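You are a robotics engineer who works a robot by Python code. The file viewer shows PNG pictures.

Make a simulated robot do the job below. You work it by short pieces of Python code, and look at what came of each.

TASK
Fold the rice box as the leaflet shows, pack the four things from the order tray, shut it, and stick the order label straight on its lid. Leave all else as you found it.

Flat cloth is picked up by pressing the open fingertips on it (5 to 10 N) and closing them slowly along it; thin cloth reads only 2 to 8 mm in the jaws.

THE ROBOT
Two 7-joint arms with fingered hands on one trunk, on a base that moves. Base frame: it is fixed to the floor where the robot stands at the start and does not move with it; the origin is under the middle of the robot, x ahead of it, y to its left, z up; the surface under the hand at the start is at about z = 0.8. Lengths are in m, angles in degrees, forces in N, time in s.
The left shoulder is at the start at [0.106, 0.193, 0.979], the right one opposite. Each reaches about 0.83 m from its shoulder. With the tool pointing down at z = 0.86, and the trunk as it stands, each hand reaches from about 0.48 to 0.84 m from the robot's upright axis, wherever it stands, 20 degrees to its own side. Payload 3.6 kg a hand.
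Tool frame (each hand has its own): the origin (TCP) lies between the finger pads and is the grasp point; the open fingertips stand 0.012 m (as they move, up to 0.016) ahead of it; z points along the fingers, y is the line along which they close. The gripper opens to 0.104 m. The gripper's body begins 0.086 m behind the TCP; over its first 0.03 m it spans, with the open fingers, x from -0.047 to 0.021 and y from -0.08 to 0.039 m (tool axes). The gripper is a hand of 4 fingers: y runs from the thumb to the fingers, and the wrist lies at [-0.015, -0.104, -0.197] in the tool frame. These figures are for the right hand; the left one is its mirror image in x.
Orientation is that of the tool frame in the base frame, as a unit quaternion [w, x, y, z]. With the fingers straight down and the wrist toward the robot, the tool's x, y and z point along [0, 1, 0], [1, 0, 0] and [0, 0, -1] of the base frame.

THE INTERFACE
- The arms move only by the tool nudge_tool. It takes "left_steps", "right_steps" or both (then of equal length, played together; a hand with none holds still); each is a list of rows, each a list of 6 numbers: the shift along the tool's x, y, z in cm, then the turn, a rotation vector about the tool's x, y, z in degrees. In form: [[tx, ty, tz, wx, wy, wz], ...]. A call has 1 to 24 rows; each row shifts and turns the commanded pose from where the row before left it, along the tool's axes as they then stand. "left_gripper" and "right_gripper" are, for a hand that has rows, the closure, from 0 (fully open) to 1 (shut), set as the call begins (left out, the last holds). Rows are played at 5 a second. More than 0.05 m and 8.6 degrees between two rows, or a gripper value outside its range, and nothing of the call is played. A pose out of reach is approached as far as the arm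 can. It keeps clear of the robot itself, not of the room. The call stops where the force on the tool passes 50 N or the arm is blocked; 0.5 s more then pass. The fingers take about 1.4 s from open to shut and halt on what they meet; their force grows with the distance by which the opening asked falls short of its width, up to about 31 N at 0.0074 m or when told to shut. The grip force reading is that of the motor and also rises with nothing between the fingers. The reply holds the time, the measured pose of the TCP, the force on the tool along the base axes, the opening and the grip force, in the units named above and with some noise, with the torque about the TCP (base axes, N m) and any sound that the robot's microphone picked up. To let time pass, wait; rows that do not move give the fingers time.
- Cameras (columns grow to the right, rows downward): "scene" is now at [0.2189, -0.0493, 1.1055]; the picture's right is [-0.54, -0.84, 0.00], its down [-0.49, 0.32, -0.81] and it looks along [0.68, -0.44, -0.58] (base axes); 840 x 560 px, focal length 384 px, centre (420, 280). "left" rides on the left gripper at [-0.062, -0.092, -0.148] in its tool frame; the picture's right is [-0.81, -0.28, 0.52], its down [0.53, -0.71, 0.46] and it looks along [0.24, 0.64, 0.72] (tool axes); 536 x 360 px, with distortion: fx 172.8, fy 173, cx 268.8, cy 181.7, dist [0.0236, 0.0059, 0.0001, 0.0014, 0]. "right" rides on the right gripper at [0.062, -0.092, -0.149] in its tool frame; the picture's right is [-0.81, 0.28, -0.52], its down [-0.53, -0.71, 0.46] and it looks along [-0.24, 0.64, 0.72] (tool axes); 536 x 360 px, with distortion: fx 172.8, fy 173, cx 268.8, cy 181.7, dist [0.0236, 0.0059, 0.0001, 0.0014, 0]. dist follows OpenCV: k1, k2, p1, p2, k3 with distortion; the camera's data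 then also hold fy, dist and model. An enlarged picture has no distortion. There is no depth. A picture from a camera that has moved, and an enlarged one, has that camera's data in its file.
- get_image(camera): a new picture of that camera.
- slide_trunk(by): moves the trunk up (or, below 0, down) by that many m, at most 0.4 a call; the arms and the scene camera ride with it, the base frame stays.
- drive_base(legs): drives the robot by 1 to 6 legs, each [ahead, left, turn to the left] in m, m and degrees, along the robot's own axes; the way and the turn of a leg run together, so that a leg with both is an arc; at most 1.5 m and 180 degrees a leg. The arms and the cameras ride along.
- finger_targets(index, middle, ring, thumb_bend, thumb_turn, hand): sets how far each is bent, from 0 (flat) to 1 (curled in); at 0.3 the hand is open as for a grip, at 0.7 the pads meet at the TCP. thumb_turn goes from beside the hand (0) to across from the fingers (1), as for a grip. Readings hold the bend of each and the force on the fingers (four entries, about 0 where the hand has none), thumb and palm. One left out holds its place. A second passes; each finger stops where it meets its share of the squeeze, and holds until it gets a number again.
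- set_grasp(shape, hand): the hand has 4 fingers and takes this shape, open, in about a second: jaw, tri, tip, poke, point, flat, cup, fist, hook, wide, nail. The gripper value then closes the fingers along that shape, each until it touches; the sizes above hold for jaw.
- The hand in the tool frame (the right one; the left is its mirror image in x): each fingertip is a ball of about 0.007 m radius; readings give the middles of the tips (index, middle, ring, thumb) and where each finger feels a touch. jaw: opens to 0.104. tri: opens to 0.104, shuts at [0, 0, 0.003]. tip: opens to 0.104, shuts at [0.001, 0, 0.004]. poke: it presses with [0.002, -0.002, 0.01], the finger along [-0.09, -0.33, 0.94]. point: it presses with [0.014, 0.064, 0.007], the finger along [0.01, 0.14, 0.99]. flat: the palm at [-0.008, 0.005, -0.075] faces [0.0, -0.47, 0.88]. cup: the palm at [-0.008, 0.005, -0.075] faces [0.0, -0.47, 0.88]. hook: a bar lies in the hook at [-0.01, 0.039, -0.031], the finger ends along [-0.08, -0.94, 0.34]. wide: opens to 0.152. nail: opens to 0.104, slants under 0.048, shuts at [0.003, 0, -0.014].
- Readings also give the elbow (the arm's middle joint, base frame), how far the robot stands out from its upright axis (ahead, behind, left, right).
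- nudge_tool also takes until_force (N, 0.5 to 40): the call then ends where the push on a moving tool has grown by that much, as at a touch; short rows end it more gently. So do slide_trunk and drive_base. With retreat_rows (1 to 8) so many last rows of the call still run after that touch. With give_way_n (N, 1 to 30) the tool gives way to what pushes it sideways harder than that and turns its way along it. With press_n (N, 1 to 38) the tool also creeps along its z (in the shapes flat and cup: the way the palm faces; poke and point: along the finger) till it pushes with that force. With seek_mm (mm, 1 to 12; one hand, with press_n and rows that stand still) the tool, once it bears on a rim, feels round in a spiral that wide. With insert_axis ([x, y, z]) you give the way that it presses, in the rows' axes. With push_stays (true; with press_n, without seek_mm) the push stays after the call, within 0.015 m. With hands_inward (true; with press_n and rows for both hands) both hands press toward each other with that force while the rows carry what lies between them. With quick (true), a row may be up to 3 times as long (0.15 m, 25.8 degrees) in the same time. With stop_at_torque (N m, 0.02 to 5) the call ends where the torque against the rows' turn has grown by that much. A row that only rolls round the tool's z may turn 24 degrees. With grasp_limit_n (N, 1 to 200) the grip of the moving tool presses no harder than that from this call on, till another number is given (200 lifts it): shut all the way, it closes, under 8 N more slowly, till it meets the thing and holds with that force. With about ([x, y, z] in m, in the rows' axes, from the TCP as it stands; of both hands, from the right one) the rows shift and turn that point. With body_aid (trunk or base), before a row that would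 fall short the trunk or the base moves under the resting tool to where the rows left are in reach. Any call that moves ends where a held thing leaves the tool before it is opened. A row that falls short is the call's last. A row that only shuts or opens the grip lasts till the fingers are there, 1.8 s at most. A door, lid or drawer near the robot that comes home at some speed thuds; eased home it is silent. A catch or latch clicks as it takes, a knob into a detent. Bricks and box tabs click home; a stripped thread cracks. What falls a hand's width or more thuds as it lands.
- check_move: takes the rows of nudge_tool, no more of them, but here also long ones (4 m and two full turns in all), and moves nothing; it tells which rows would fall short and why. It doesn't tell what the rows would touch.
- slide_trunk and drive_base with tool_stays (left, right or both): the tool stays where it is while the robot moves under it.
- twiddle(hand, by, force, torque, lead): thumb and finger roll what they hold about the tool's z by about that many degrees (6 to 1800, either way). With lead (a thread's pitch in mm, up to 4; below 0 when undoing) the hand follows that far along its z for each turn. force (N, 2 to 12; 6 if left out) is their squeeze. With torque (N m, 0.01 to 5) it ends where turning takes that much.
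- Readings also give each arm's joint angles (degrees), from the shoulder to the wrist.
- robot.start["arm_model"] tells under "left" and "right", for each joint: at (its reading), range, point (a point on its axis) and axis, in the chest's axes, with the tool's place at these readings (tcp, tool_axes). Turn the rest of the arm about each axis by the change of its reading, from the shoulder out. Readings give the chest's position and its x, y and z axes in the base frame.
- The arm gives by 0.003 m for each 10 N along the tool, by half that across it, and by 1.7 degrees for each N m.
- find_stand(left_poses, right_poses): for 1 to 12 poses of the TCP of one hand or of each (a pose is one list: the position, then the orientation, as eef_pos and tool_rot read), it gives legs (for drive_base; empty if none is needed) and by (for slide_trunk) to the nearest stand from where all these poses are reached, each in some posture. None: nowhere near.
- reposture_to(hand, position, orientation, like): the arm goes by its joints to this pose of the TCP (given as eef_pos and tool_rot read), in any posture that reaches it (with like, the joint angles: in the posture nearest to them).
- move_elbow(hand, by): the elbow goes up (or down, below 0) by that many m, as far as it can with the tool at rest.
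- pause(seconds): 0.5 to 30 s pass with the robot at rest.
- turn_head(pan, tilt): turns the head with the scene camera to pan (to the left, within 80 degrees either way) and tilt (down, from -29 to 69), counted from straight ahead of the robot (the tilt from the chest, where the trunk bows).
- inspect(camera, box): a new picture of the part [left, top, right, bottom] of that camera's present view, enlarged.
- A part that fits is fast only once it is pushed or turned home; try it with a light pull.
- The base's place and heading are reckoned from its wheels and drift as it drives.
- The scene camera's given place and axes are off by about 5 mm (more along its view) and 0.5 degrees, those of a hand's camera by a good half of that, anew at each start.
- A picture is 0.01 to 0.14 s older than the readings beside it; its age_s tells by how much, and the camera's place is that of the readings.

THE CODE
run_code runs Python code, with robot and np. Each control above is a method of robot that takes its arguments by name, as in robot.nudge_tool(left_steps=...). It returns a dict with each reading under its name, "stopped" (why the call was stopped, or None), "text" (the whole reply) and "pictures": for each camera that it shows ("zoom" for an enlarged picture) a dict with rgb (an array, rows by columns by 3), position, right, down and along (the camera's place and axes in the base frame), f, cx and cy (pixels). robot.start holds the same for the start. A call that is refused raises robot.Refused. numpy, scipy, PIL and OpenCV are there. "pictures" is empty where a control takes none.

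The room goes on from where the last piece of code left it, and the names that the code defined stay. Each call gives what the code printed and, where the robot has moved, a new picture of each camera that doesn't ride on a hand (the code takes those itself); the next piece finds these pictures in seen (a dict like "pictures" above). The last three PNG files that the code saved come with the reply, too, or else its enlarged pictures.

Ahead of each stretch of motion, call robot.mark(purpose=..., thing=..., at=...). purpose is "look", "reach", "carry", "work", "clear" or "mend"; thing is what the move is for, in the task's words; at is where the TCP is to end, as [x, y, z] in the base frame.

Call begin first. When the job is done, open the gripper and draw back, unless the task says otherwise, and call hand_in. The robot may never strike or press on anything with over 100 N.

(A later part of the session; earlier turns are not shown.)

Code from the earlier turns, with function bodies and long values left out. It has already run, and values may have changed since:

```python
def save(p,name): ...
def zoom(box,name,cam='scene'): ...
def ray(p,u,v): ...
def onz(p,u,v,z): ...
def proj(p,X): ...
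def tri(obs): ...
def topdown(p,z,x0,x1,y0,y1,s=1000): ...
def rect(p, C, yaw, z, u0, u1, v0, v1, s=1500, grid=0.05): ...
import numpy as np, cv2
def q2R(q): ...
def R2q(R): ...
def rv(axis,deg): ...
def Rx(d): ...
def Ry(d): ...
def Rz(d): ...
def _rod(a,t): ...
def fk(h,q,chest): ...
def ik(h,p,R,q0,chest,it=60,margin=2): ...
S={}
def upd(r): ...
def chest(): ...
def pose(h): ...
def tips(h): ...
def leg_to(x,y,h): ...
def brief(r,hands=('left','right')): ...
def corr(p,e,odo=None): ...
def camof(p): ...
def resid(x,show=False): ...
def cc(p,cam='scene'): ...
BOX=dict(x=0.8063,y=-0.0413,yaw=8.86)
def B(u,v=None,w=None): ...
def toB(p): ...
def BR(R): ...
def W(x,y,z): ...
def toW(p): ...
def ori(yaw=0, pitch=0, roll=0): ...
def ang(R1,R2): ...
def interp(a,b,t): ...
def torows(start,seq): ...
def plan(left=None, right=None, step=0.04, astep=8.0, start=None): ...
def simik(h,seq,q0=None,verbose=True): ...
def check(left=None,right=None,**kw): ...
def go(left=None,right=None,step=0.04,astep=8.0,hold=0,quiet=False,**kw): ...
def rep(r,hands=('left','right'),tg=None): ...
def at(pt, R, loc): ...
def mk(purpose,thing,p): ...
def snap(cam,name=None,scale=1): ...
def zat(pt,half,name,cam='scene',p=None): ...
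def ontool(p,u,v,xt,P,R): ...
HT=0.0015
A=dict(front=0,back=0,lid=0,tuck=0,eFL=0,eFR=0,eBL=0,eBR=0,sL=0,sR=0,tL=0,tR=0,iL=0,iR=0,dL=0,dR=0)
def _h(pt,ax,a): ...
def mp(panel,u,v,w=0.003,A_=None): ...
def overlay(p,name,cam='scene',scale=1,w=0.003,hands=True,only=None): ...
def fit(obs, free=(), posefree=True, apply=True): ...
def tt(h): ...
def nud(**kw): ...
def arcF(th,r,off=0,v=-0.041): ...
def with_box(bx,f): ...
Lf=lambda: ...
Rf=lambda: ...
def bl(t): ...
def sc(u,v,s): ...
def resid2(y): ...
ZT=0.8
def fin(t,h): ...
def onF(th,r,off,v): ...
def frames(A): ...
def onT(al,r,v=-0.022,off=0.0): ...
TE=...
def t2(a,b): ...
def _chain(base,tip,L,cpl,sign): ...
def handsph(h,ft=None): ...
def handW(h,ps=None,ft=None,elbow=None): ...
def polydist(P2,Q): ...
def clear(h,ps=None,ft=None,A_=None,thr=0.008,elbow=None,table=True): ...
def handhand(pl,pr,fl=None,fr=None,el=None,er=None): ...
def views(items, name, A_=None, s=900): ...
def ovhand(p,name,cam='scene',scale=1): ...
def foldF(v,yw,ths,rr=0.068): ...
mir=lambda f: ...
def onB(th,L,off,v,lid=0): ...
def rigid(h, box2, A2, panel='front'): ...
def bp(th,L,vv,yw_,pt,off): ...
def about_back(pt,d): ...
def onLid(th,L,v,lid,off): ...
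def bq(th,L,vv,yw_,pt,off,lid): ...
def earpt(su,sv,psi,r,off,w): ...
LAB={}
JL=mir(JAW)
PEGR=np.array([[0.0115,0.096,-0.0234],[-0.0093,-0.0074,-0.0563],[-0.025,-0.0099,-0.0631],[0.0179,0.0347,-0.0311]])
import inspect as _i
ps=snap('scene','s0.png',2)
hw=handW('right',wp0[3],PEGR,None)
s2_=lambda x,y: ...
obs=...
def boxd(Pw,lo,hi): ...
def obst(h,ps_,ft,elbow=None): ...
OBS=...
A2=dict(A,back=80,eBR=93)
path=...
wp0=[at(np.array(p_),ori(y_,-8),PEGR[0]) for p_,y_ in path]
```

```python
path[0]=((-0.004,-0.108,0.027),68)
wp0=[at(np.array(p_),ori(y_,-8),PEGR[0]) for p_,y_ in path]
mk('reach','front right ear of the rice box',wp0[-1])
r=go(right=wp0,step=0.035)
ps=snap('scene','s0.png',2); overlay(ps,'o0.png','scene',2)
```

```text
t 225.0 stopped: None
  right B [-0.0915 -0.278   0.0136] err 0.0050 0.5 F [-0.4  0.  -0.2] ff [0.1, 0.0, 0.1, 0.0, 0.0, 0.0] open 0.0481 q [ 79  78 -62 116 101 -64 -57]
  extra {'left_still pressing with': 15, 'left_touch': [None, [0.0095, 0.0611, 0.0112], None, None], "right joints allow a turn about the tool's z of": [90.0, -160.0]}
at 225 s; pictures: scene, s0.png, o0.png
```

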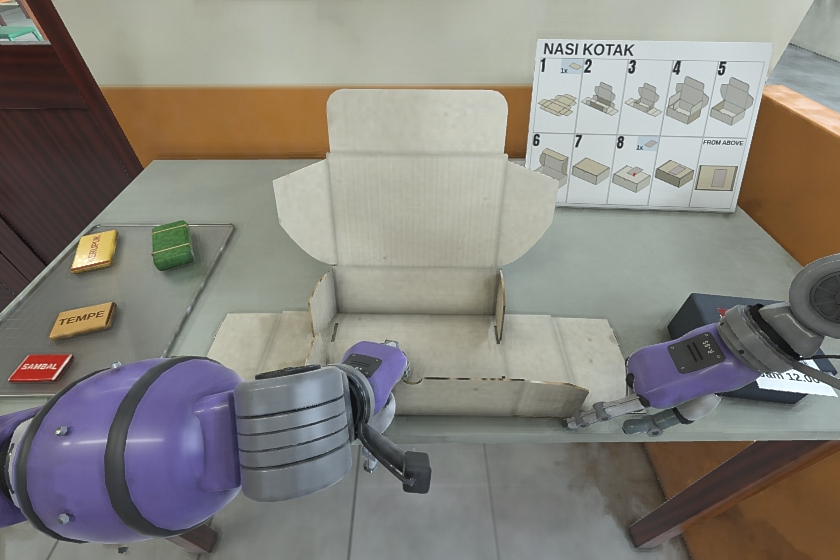

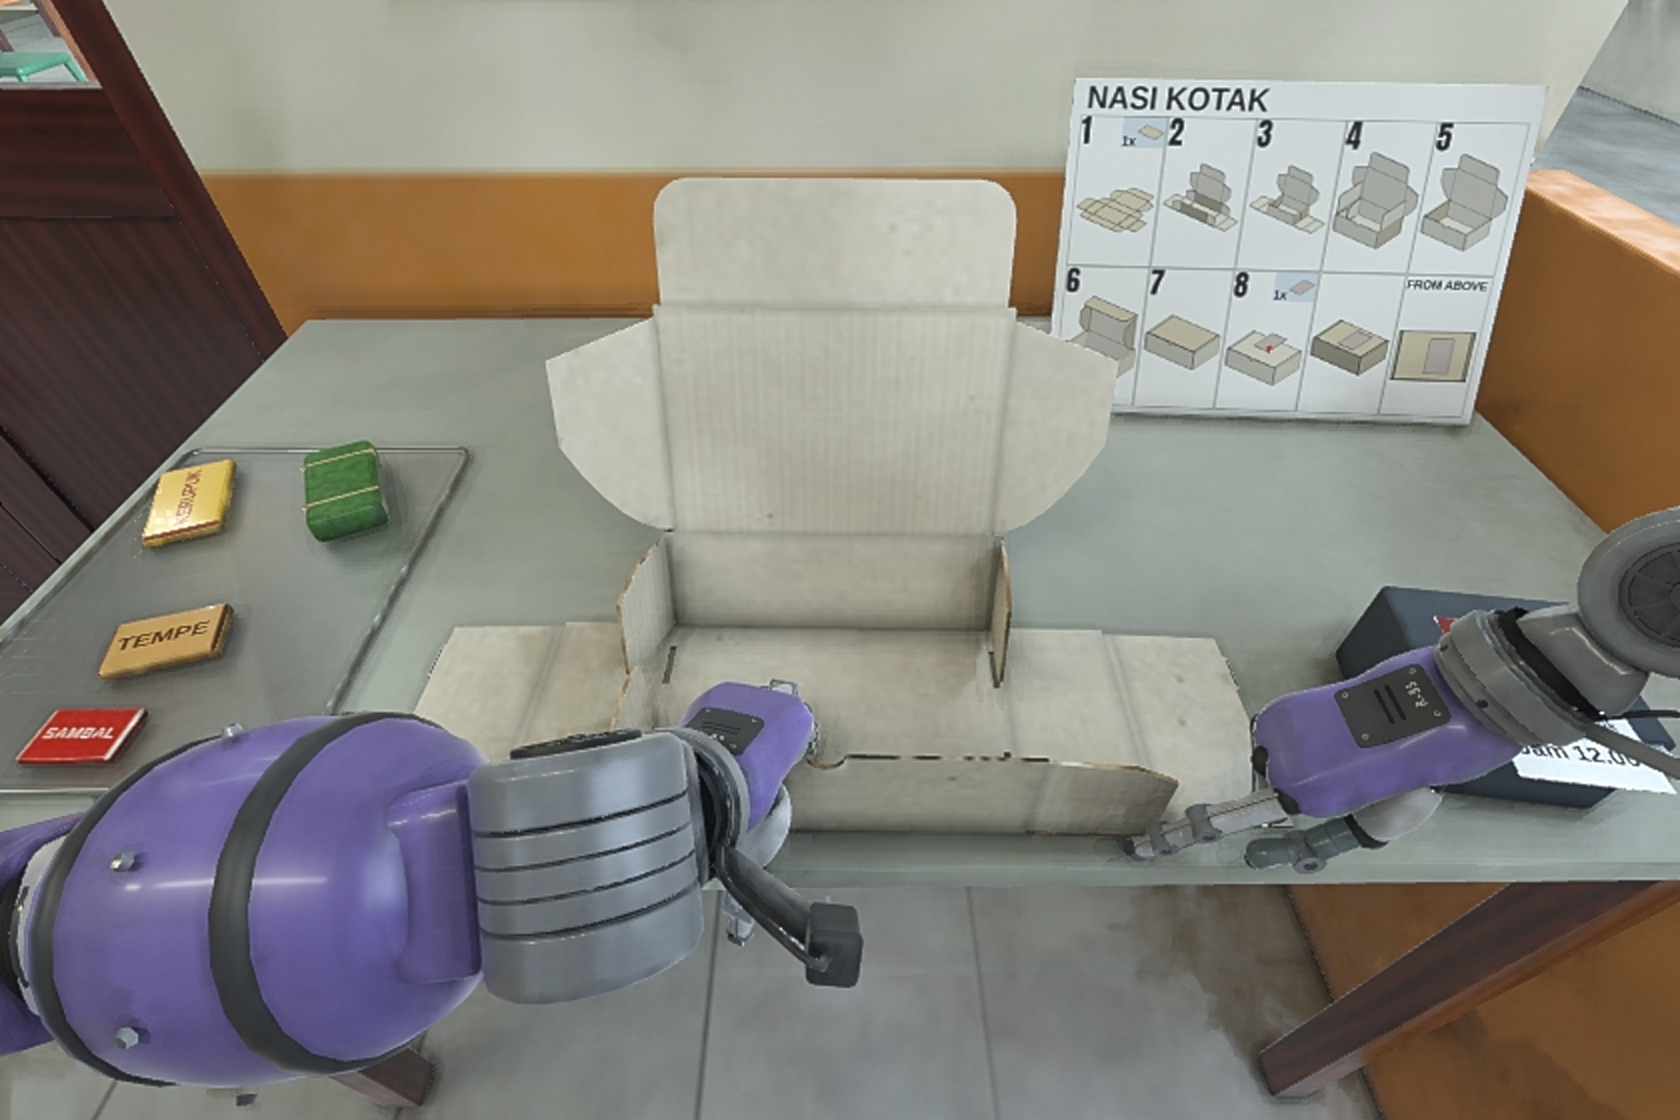

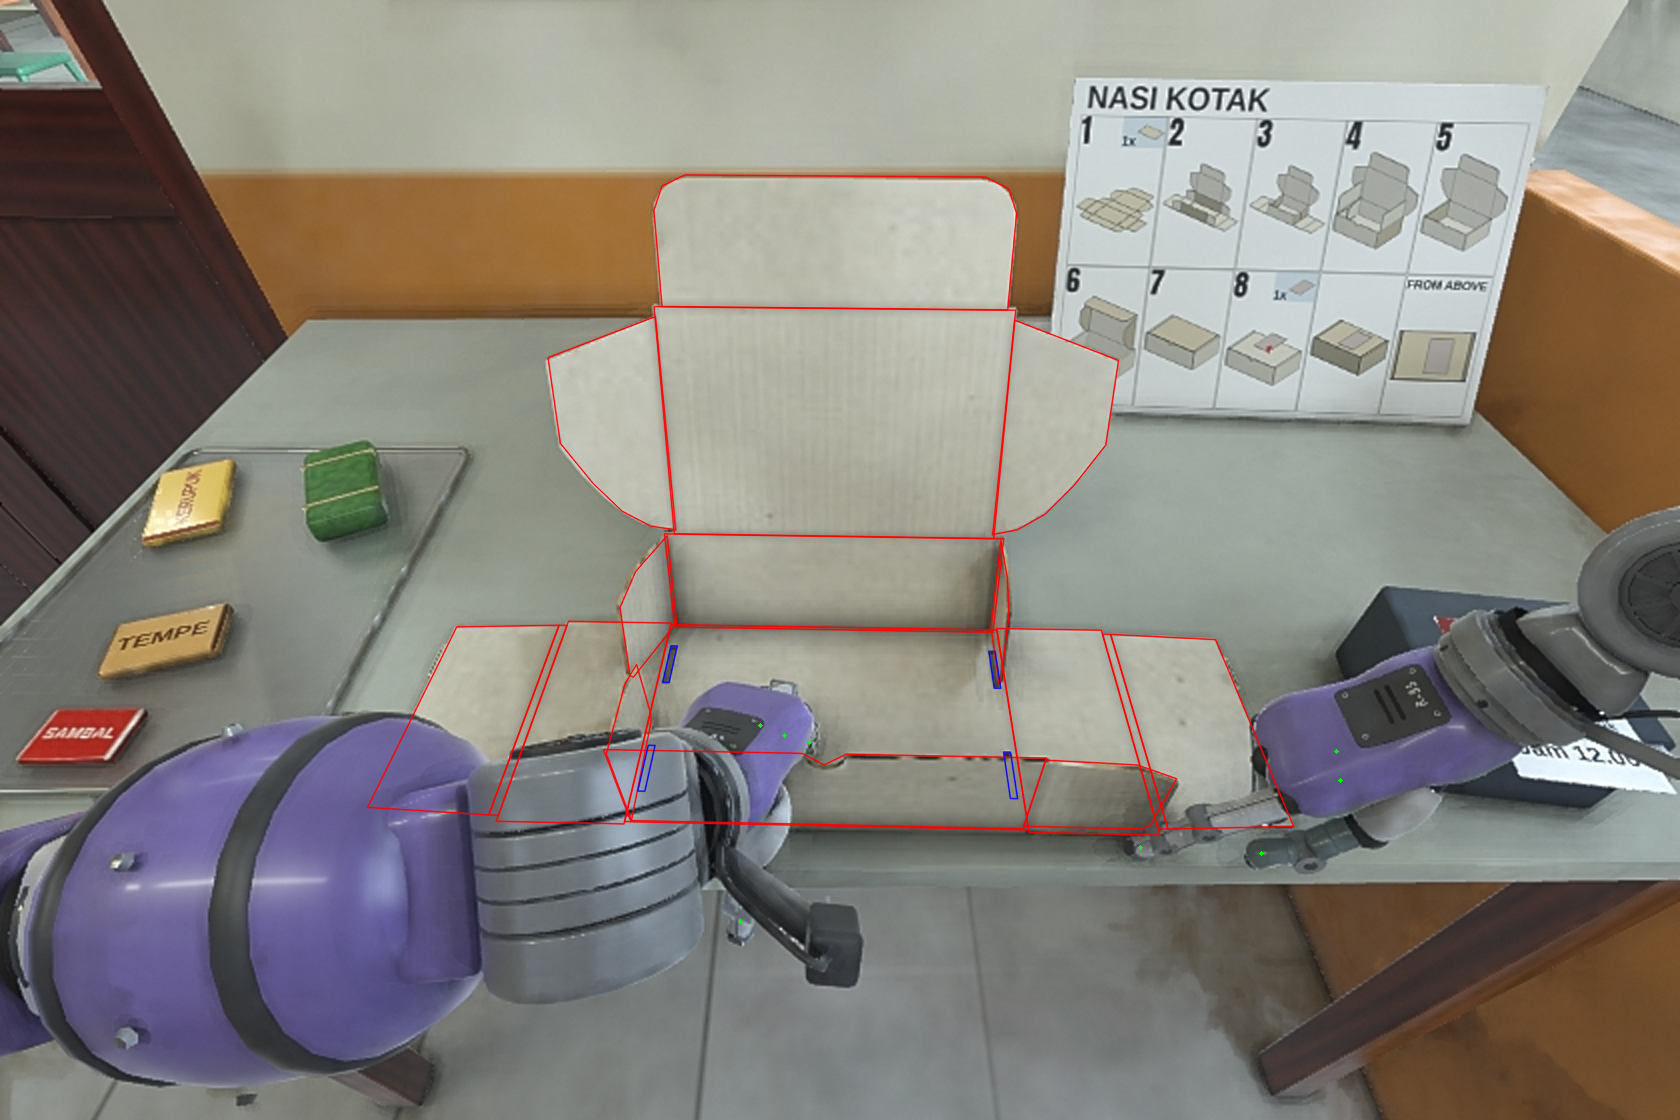

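```python
A['back']=73
wp=[]
for ps_ in [0,15,30,45,60,75,90,105,116,124]:
    f=min(ps_/124,1)
    yaw=88+7*f; w=.021-.002*f
    pt=earpt(-1,-1,ps_,.058,.0085,w)
    wp.append(at(pt,ori(yaw,-8),PEGR[0]))
back=[at(np.array([-0.021,-0.12,0.02]),ori(94,-8),PEGR[0]),at(np.array([-0.022,-0.165,0.024]),ori(92,-8),PEGR[0])]
for P_ in wp+back: print(clear('right',P_,PEGR,dict(A,eFR=170)),end=' | ')
mk('work','front right ear of the rice box',back[-1])
r=go(right=wp+[wp[-1]]+back,step=0.025)
A['eFR']=88
ps=snap('scene','s0.png',2); overlay(ps,'o0.png','scene',2)
```

```text
|  |  |  |  |  |  |  |  |  |  |  | t 228.7 stopped: None
  right B [-0.0065 -0.2644  0.0107] err 0.0039 0.2 F [ 0.4 -0.7 -0.4] ff [0.0, 0.0, 0.1, 0.1, 0.0, 0.1] open 0.0491 q [ 88  61 -63  96 100 -74 -64]
  extra {'left_still pressing with': 15, 'left_touch': [None, [0.0103, 0.0615, 0.011], None, None], "right joints allow a turn about the tool's z of": [140.0, -130.0]}
at 229 s; pictures: scene, s0.png, o0.png
```

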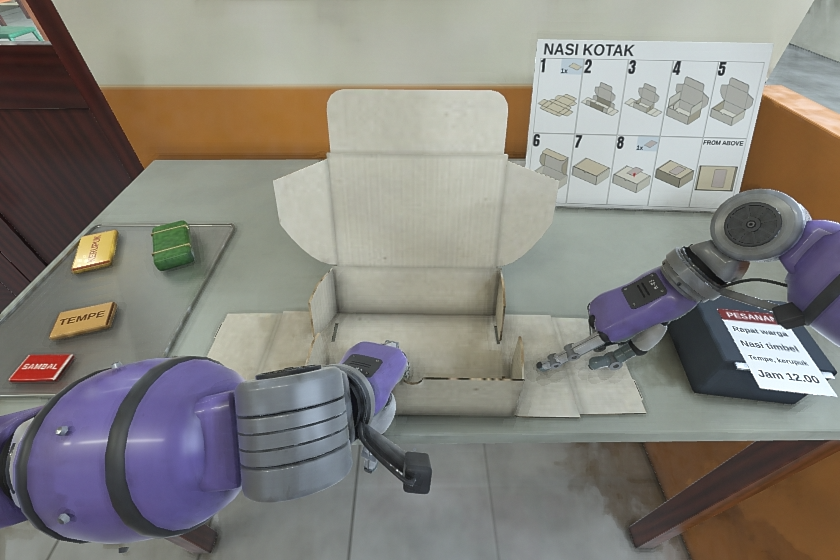

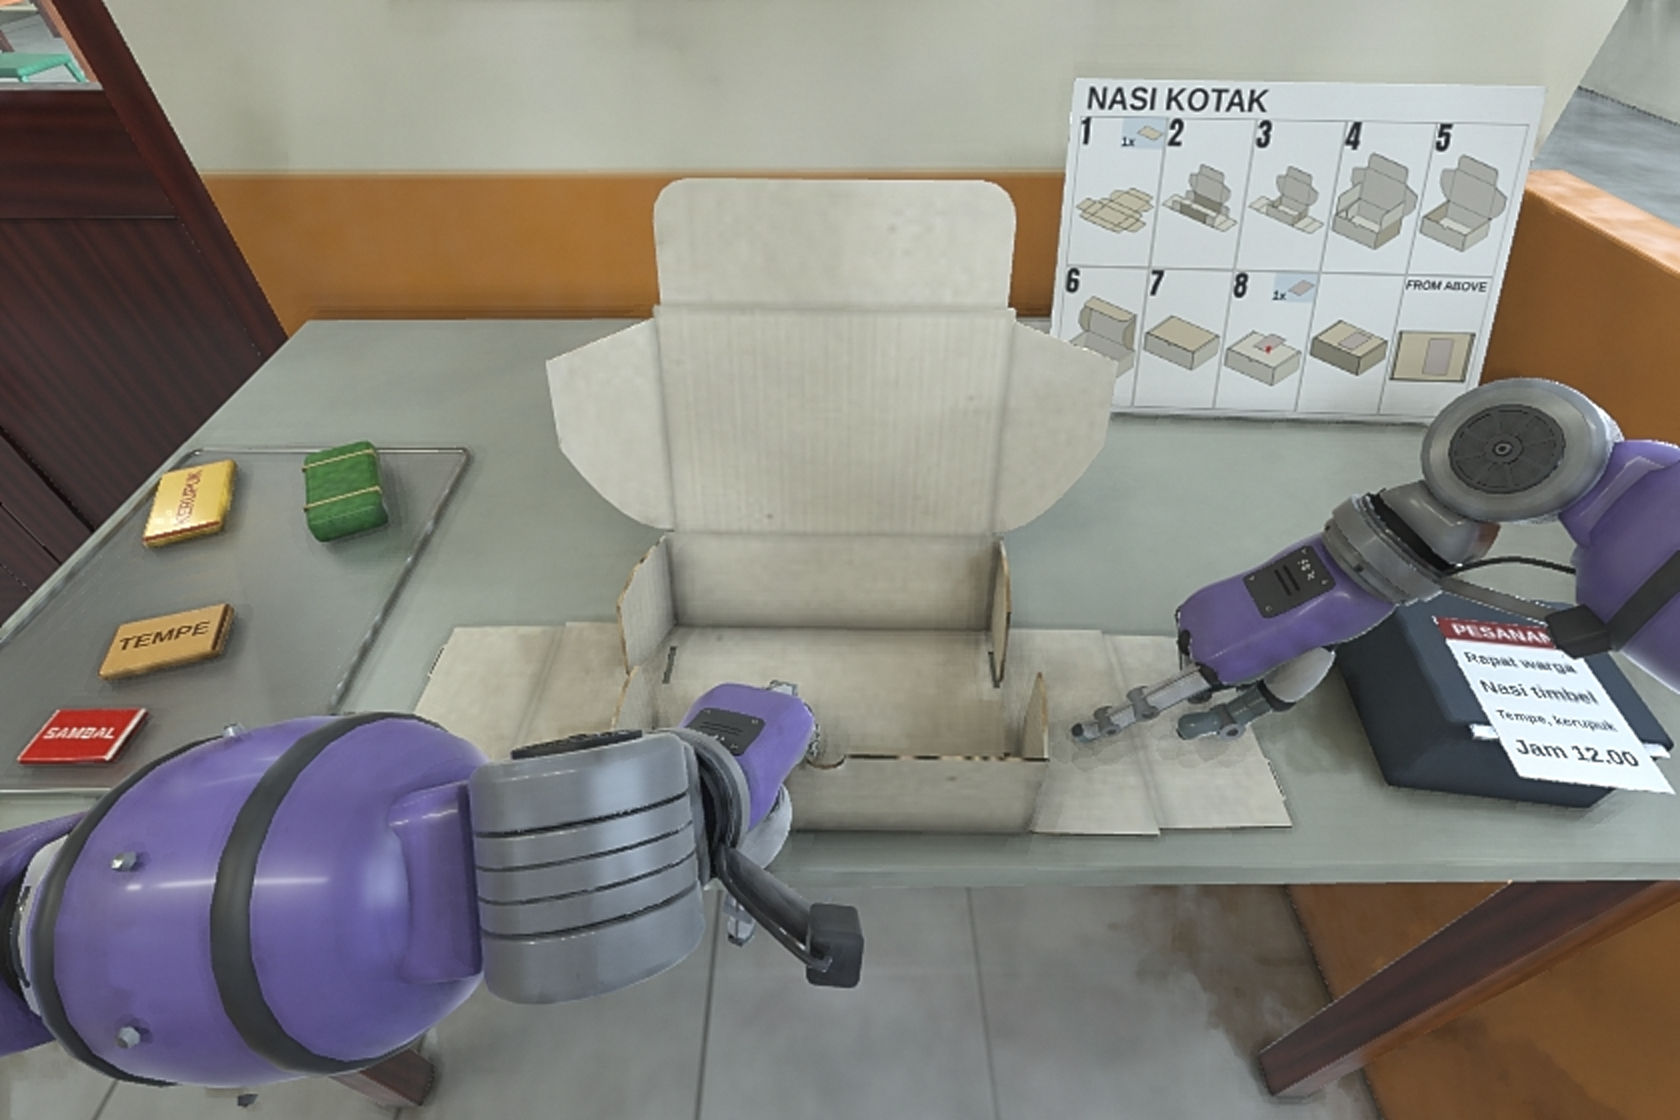

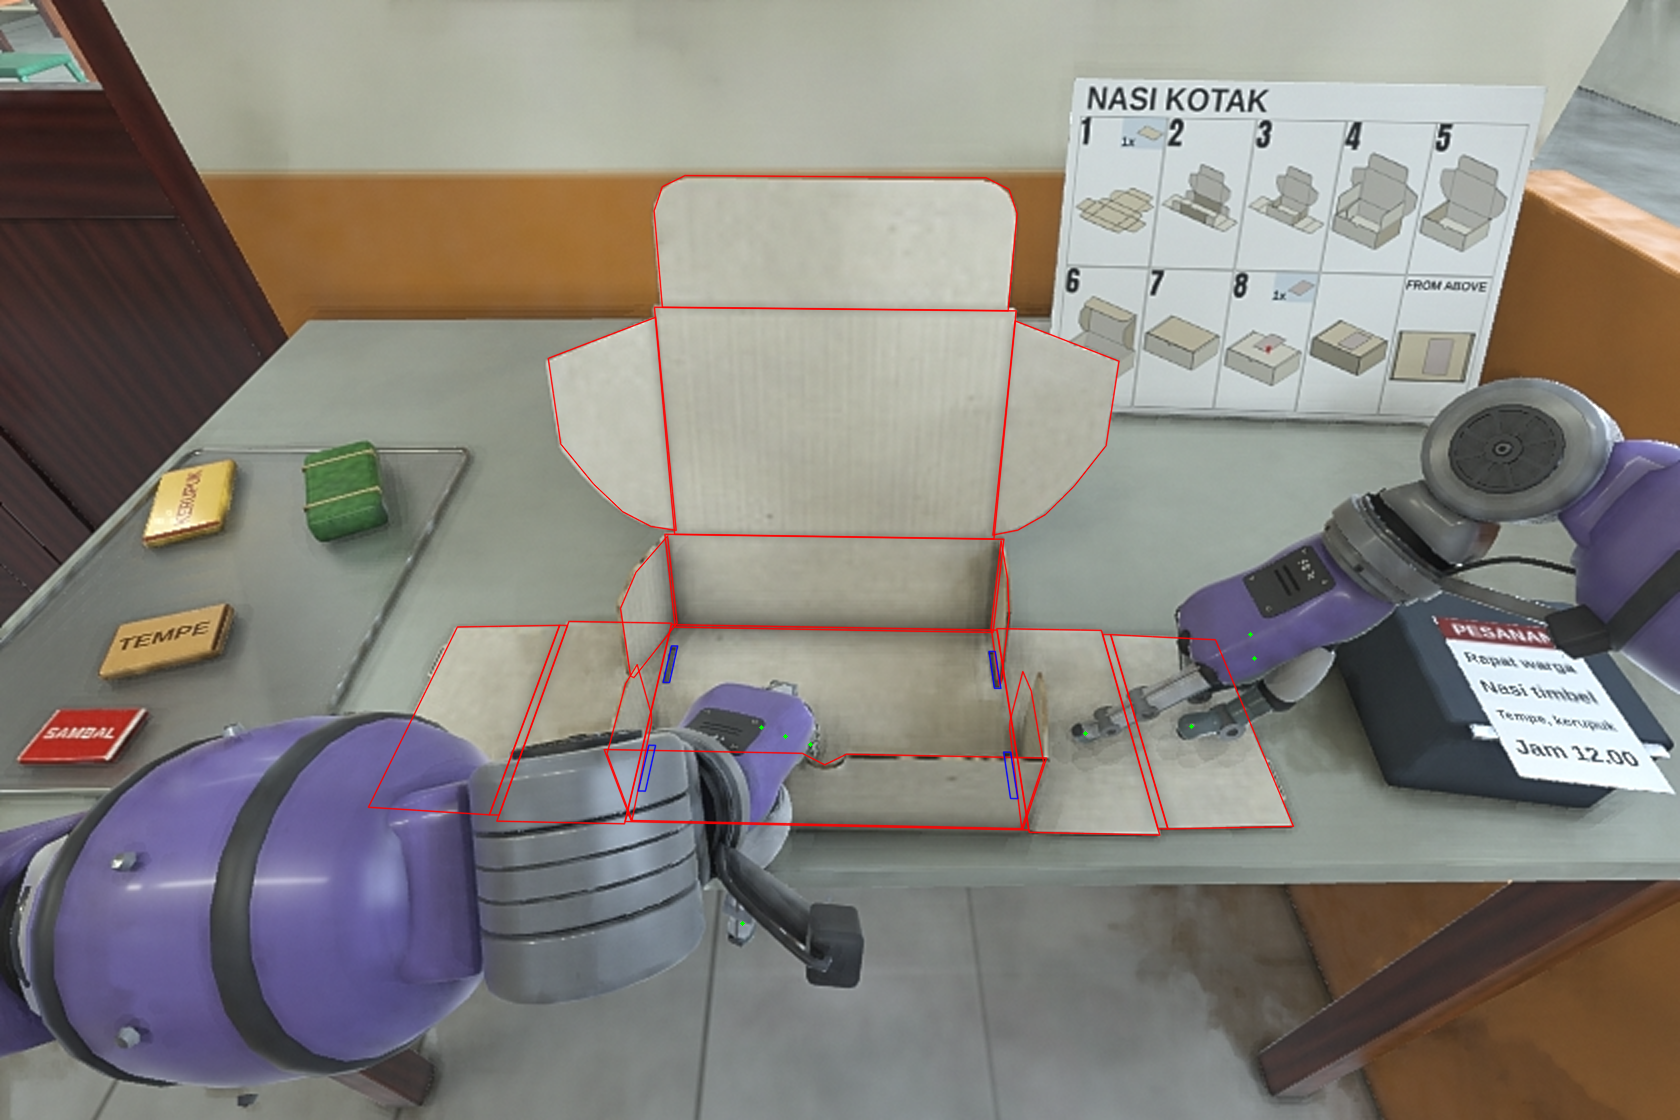

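```python
A['eFR']=81
print(S['right_shape'],S['left_shape'],TE)
for k in TE: 
    try: print(k,np.round(toB(np.r_[TE[k][:2],.8]),3))
    except Exception as e: pass
print('L',np.round(toB(pose('left')[0]),4),np.round([toB(t) for t in tips('left')],3))
print('box W',toW(B(0,0,0)))
Lp1=at(np.array([-0.078,0.022,0.047]),ori(-12,4),np.zeros(3))
def rigidP(P_,A1,A2_,panel='front',b1=None,b2=None):
    def Tw(bx,A_):
        T=np.eye(4); T[:3,:3]=Rz(bx['yaw']); T[:3,3]=[bx['x'],bx['y'],ZT]; return T@frames(A_)[panel]
    H=np.eye(4); H[:3,:3]=P_[1]; H[:3,3]=P_[0]; H2=Tw(b2 or BOX,A2_)@np.linalg.inv(Tw(b1 or BOX,A1))@H; return H2[:3,3],H2[:3,:3]
Lt=[rigidP(Lp1,A,dict(A,tilt=t)) for t in (5,10,15)]
check(left=[Lp1]+Lt)
rp=[((-0.07,-0.19,0.03),72,-5),((-0.11,-0.25,0.026),47,0),((-0.098,-0.274,0.014),35,0)]
Rw=[at(np.array(p_),ori(y_,pi_),PEGR[0]) for p_,y_,pi_ in rp]
Rin=at(np.array([-0.052,-0.243,0.012]),ori(35,2),PEGR[0])
for P_ in Rw: print(clear('right',P_,PEGR,A),'|',obst('right',P_,PEGR),handhand(Lp1,P_,JL,PEGR))
print('in',clear('right',Rin,PEGR,dict(A,tilt=15),thr=.015),'|',obst('right',Rin,PEGR))
RL=[]
for th,yw,uu,rr in [(15,36,-.05,.12),(25,41,-.048,.122),(35,48,-.045,.125),(48,58,-.04,.13),(62,70,-.035,.133),(76,79,-.03,.135),(89,84,-.03,.135),(98,85,-.03,.133)]:
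    t=np.radians(th); pt=np.array([uu,-(.123+rr*np.cos(t)+.0085*np.sin(t)),HT+rr*np.sin(t)-.0085*np.cos(t)])
    P_=at(pt,ori(yw,2),PEGR[0]); RL.append(P_)
    dl=min(th/48,1)*28
    print(th,np.round(pt,3),clear('right',P_,PEGR,dict(A,sR=th-dl*.43,tR=dl/2,iR=dl/2)),'|',obst('right',P_,PEGR),handhand(Lp1,P_,JL,PEGR))
check(right=Rw+[Rin]+RL)
views([('right',Rin,PEGR),('left',Lt[-1],JL)],'v.png',dict(A,tilt=15))
```

```text
fingers jaw {'a': array([0.7032, 0.3647, 0.8   ]), 'b': array([ 0.4387, -0.2239,  0.8   ])}
a [-0.114  0.333  0.   ]
b [-0.092 -0.312  0.   ]
L [-0.0818  0.0308  0.0118] [[-0.027  0.012  0.011]
 [-0.021  0.029  0.01 ]
 [-0.017  0.044  0.014]
 [-0.139  0.044  0.008]]
box W [0.4821 0.0084 0.8   ]
left rows 4 worst [0. 0. 1.] q [  88   32  -60  130   49 -104   67] elbowW [0.3214 0.3331 0.9814]
every row is in reach
left fingertips at the last pose, as now bent (base frame): [[0.653, 0.024, 0.861], [0.664, 0.036, 0.859], [0.676, 0.048, 0.862], [0.568, 0.099, 0.888]]
 |  indextip/indextip:187
 |  indextip/indextip:256
indextip-table:8 |  indextip/indextip:276
in index-iR:-2 indextip-table:5 indextip-iR:6 middle-table:10 ring-table:12 thumbtip-table:15 | palm-label:25
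15 [-0.05  -0.241  0.024] indextip-iR:-8 index-iR:-8 | palm-label:26 indextip/indextip:234
25 [-0.048 -0.237  0.045] index-iR:-9 indextip-iR:-8 |  index/indextip:228
35 [-0.045 -0.23   0.066] index-iR:-5 indextip-iR:-5 | ring-label:26 index/indextip:220
48 [-0.04  -0.216  0.092] indextip-iR:-3 index-iR:1 |  index/indextip:206
62 [-0.035 -0.193  0.115] indextip-iR:-2 index-iR:6 |  index/indextip:184
76 [-0.03  -0.164  0.13 ] indextip-iR:-2 |  index/indextip:158
89 [-0.03  -0.134  0.136] indextip-iR:-2 |  palm/indextip:129
98 [-0.03  -0.113  0.134] indextip-iR:-2 |  index/indextip:109
right rows 22 worst [0.     0.0032 7.    ] q [ 92  66 -58 109 109 -71 -48] elbowW [ 0.2156 -0.4696  1.0624]
every row is in reach
right fingertips at the last pose, as now bent (base frame): [[0.582, -0.072, 0.936], [0.547, -0.172, 0.966], [0.559, -0.182, 0.971], [0.545, -0.122, 0.94]]
at 232 s; pictures: scene, v.png
```

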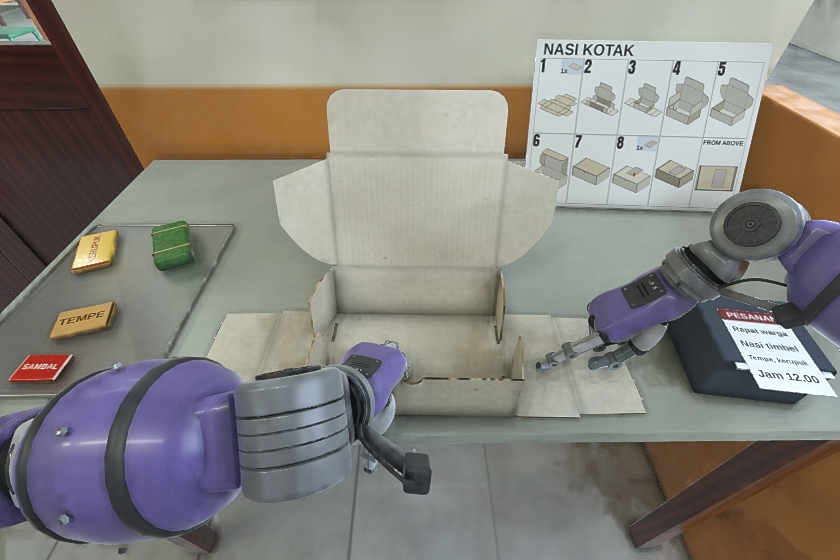

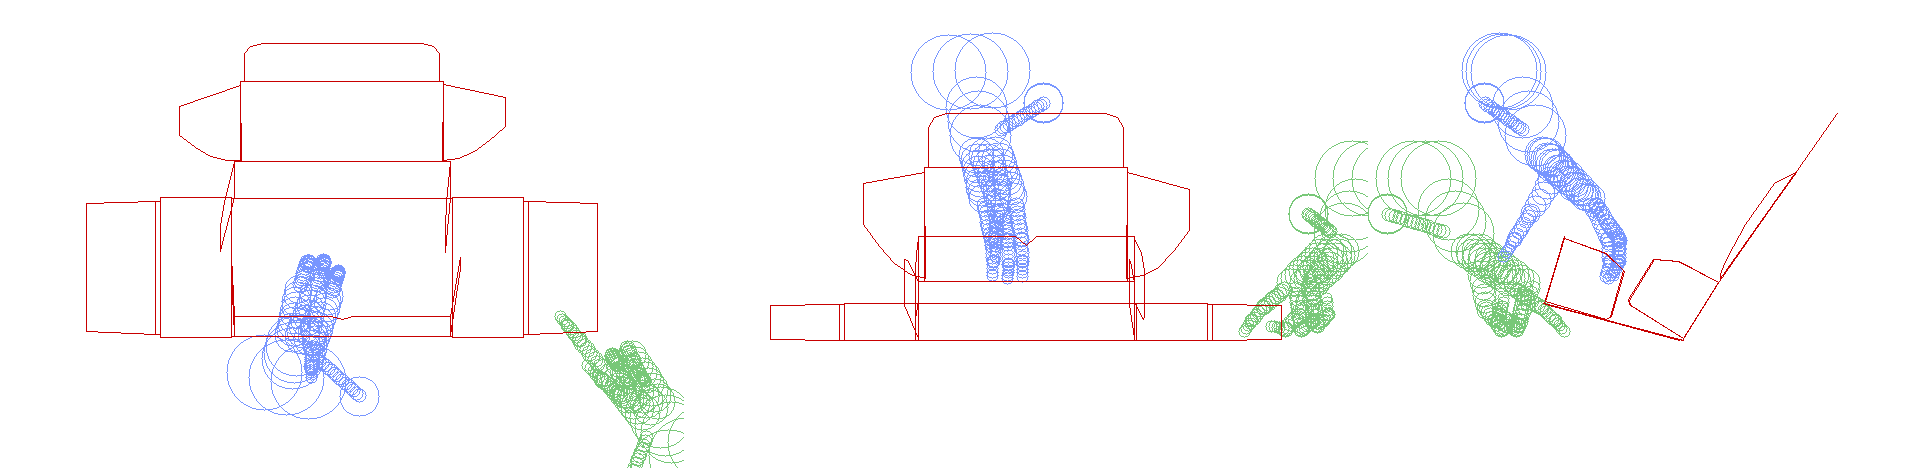

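```python
mk('reach','front wall and right side flap of the rice box',Rw[-1])
r=go(left=[Lp1,Lp1,Lp1],right=Rw,step=0.035,hold=2,left_gripper=1.0,grasp_limit_n=15)
ps=snap('scene','s0.png',2); overlay(ps,'o0.png','scene',2)
print(np.round([toB(t) for t in tips('left')],3),np.round(toB(tips('right')[0]),4))
```

```text
t 235.0 stopped: None
  left B [-0.0808  0.0229  0.0389] err 0.0086 2.7 F [ 0.6 -0.5 -0.4] ff [0.0, 0.6, 0.0, 0.0, 0.1, 0.0] open 0.0386 q [  80   36  -71  139   24 -100   71]
  right B [-0.1692 -0.3383 -0.0077] err 0.0019 0.4 F [0.1 0.3 1.1] ff [0.1, 0.0, 0.0, 0.1, 0.0, 0.1] open 0.0481 q [ 69 108 -81 134  68 -14   1]
  extra {'left_mean force': [-0.05, -0.23, 0.03], 'left_touch': [None, [0.009, 0.0021, 0.0037], None, None], 'right_mean force': [0.15, -0.11, 0.1], "left joints allow a turn about the tool's z of": [250.0, -20.0], "right joints allow a turn about the tool's z of": [0.0, 0.0]}
[[-0.029  0.006  0.036]
 [-0.07   0.032  0.036]
 [-0.064  0.048  0.038]
 [-0.102  0.027  0.035]] [-0.0976 -0.2727  0.0173]
at 235 s; pictures: scene, s0.png, o0.png
```

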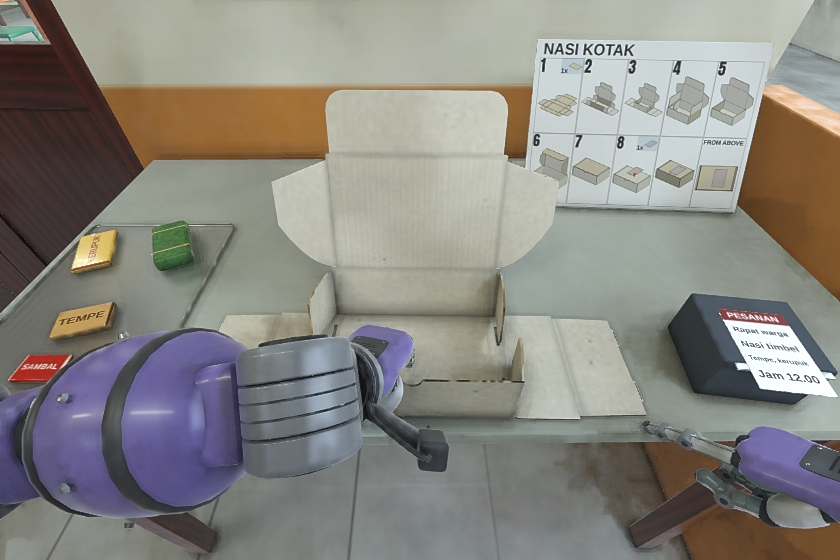

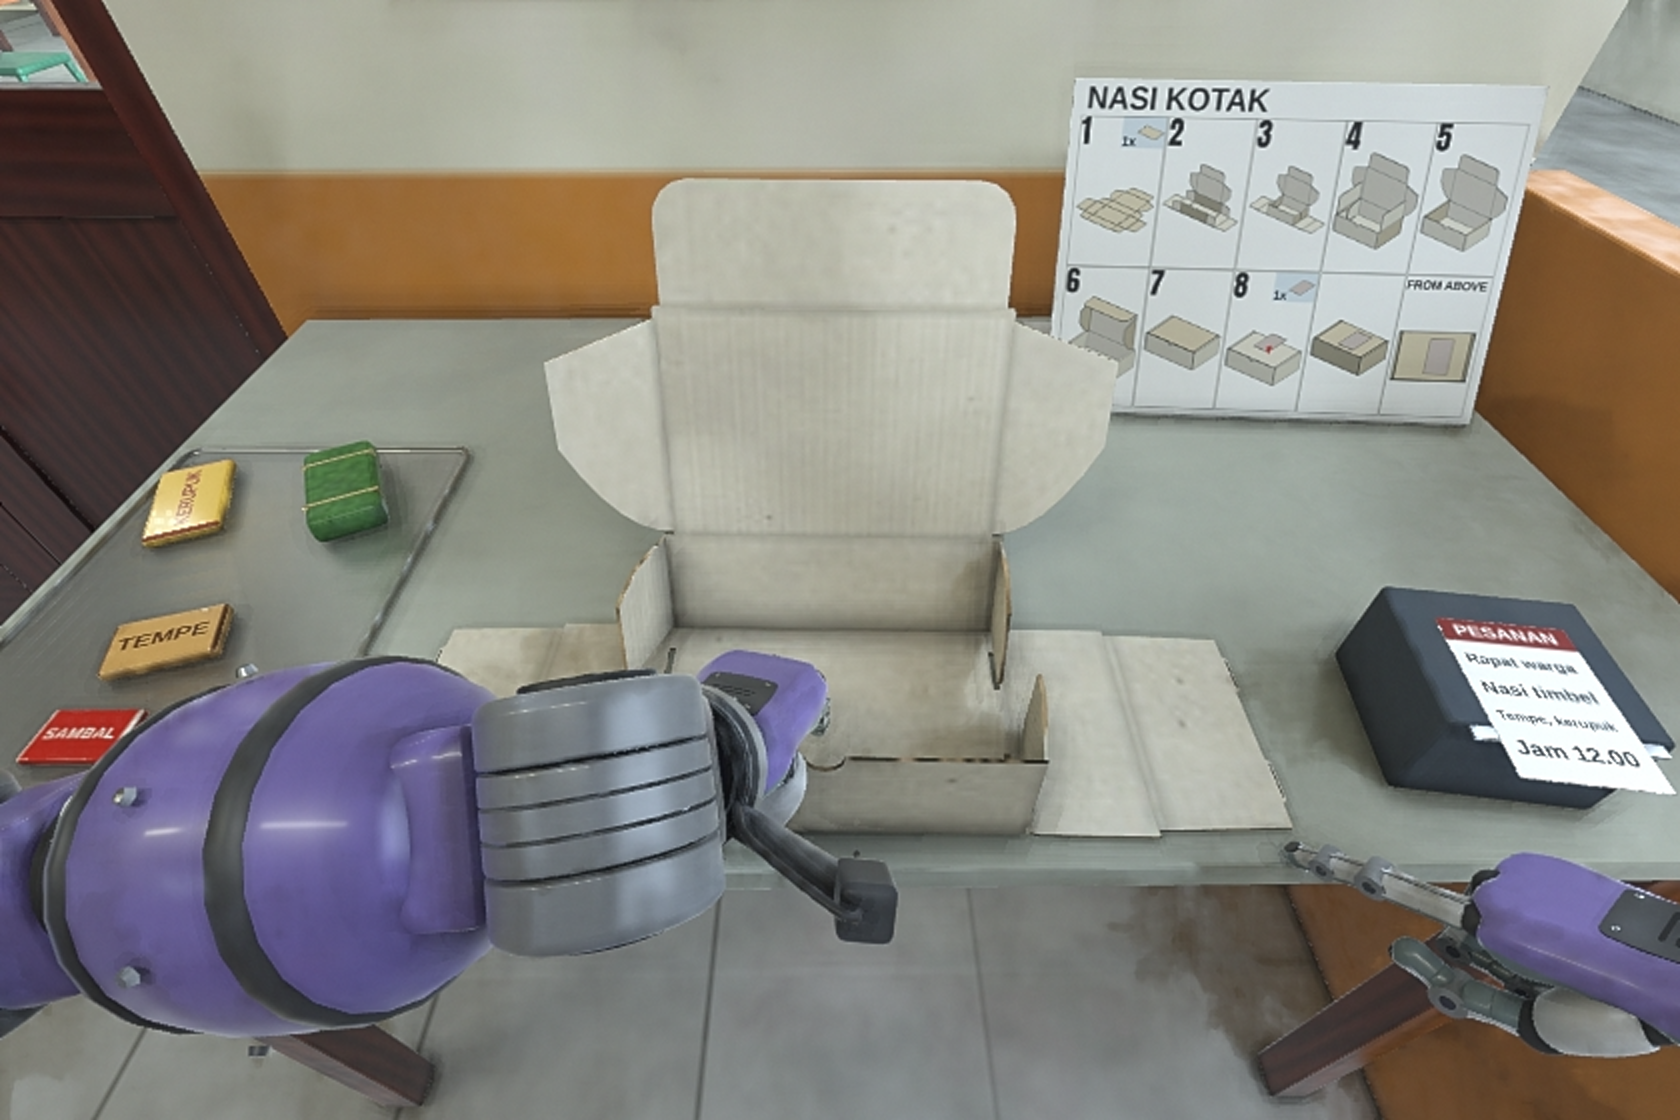

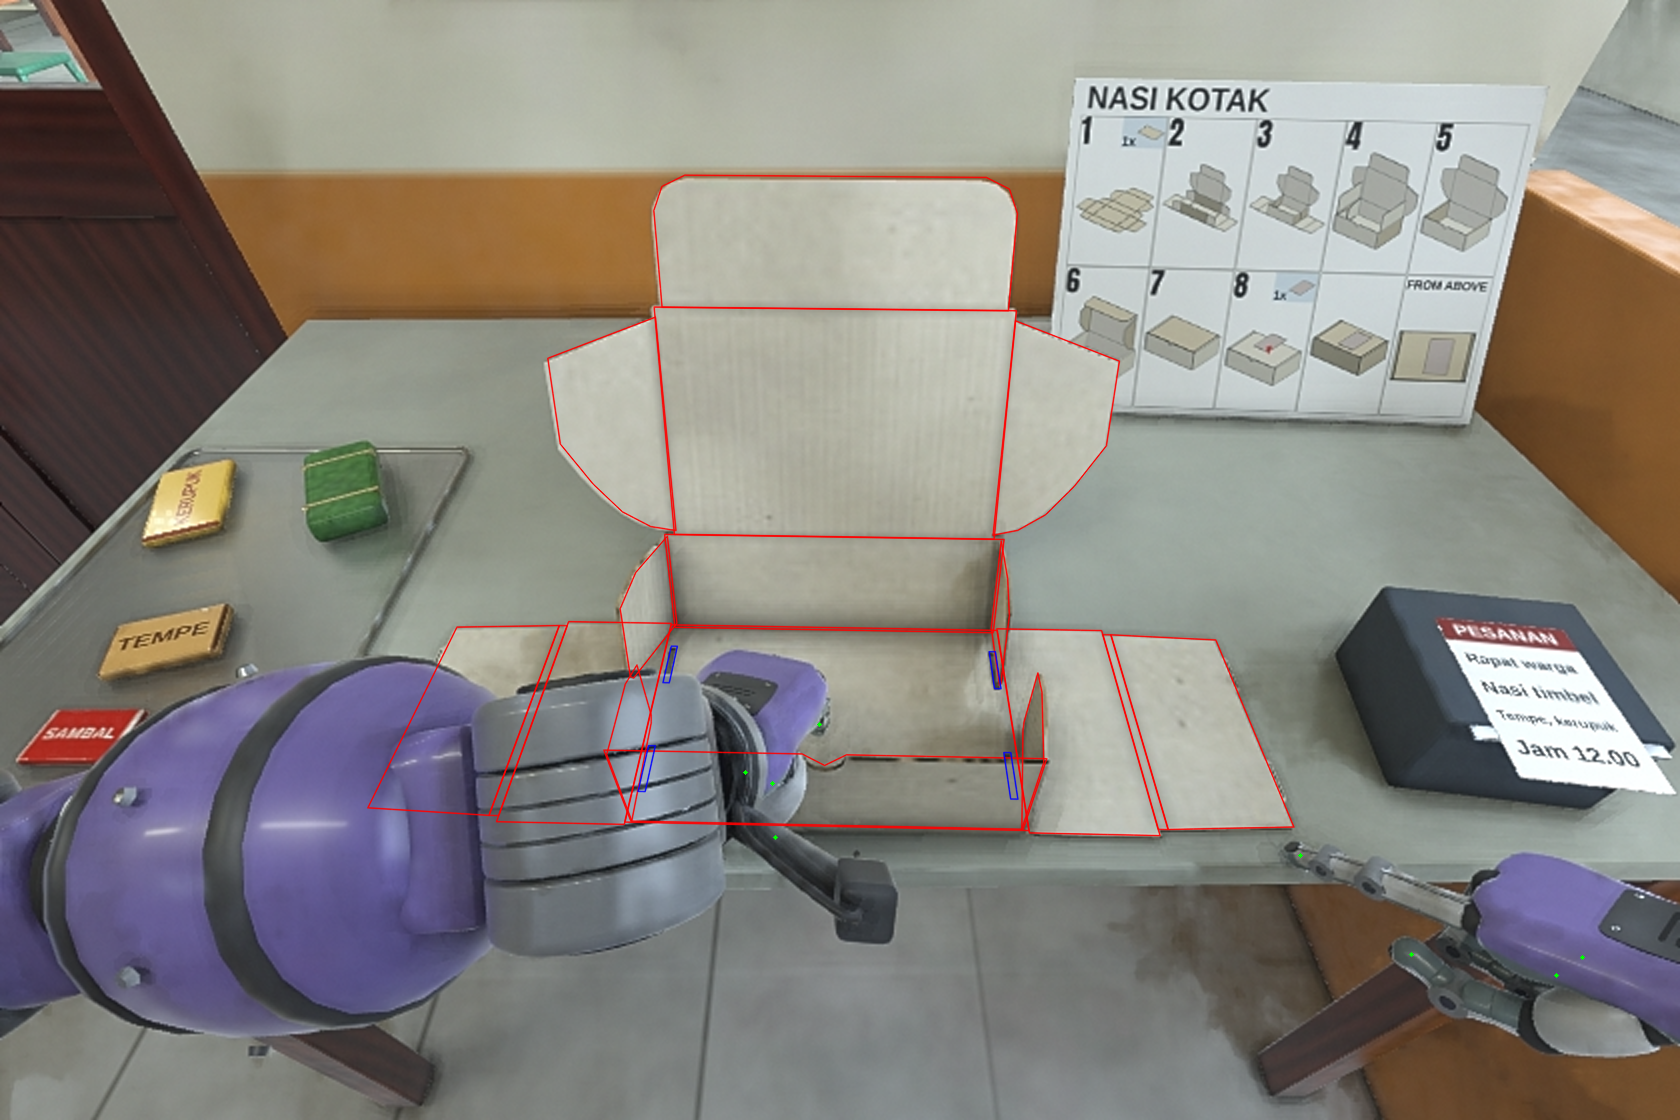

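```python
r=robot.pause(seconds=0.5); rep(r)
print(np.round([toB(t) for t in tips('left')],3),S['left_bend'],S['left_finger forces'],S['left_finger_force'])
pl_=snap('left','l0.png',2)
```

```text
t 236.7 stopped: None
  left B [-0.0809  0.0228  0.0388]  F [ 0.9  0.5 -0.6] ff [0.0, 6.8, 0.0, 0.0, 6.8, 0.0] open 0.0268 q [  80   36  -71  140   24 -100   71]
  right B [-0.1693 -0.3384 -0.0077]  F [ 0.2 -0.   0. ] ff [0.0, 0.0, 0.1, 0.0, 0.1, 0.0] open 0.0481 q [ 69 108 -81 134  68 -14   1]
  extra {'left_mean force': [0.12, -0.11, -0.43], 'left_touch': [None, [0.01, 0.0051, 0.0043], None, [0.0003, 0.005, 0.001]], 'right_mean force': [0.64, -0.32, -0.01]}
[[-0.038  0.008  0.034]
 [-0.07   0.031  0.036]
 [-0.048  0.044  0.039]
 [-0.082  0.022  0.038]] [0.38, 0.68, 0.55, 0.74, 1.0] [0.0, 6.8, 0.0, 0.0, 6.8, 0.0] 14.9
at 237 s; pictures: scene, l0.png
```

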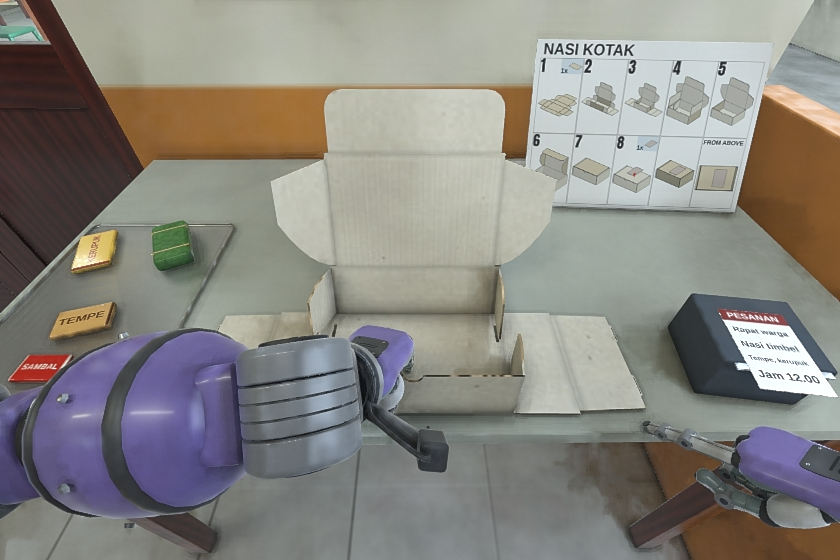

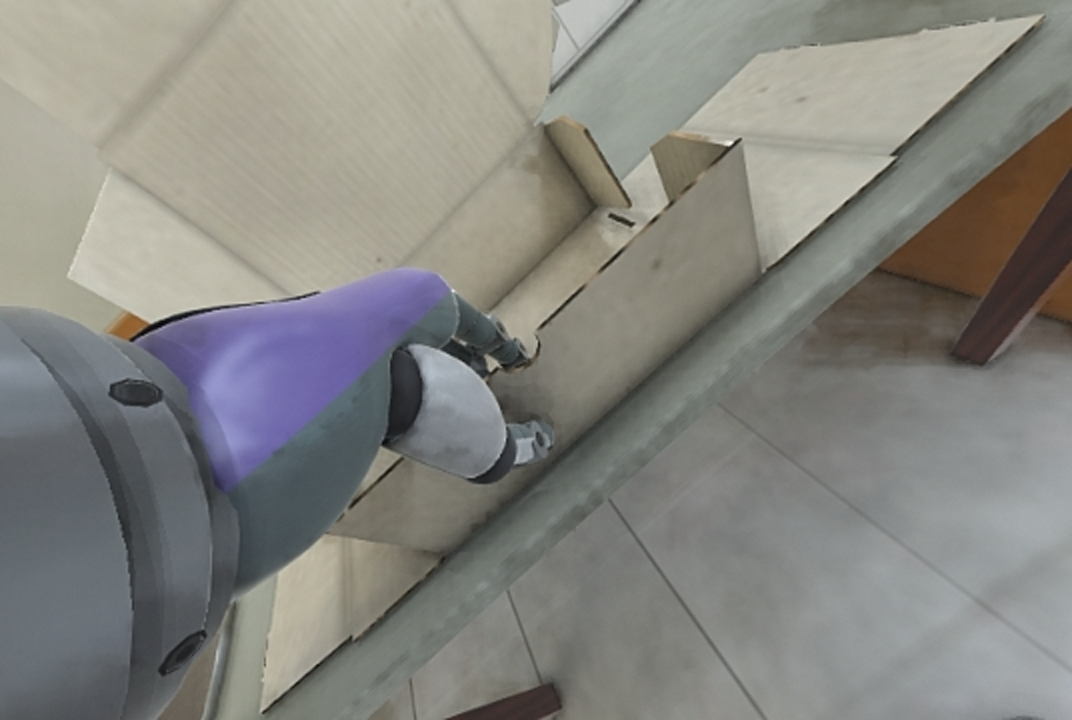

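```python
r=nud(left_steps=[[0]*6],left_gripper=1.0,grasp_limit_n=200)
print(np.round([toB(t) for t in tips('left')],3),S['left_bend'],S['left_finger forces'],S['left_finger_force'])
ps=snap('scene','s0.png',2); overlay(ps,'o0.png','scene',2)
```

```text
t 237.4 stopped: None
  left B [-0.0808  0.0232  0.0386]  F [ 0.2  0.5 -1.3] ff [7.7, 7.8, 0.0, 0.0, 15.5, 0.0] open 0.0231 q [ 80  36 -71 139  24 -99  71]
  extra {'left_mean force': [0.16, 0.2, 0.15], 'left_touch': [[-0.0129, 0.0295, -0.0358], [0.009, 0.0016, 0.006], None, [-0.002, 0.0112, -0.0032]], 'right_mean force': [0.03, -0.02, 0.01], "left joints allow a turn about the tool's z of": [250.0, -20.0]}
[[-0.049  0.012  0.032]
 [-0.074  0.035  0.037]
 [-0.048  0.045  0.039]
 [-0.073  0.015  0.042]] [0.47, 0.71, 0.55, 0.77, 1.0] [7.7, 7.8, 0.0, 0.0, 15.5, 0.0] 30.8
at 237 s; pictures: scene, s0.png, o0.png
```

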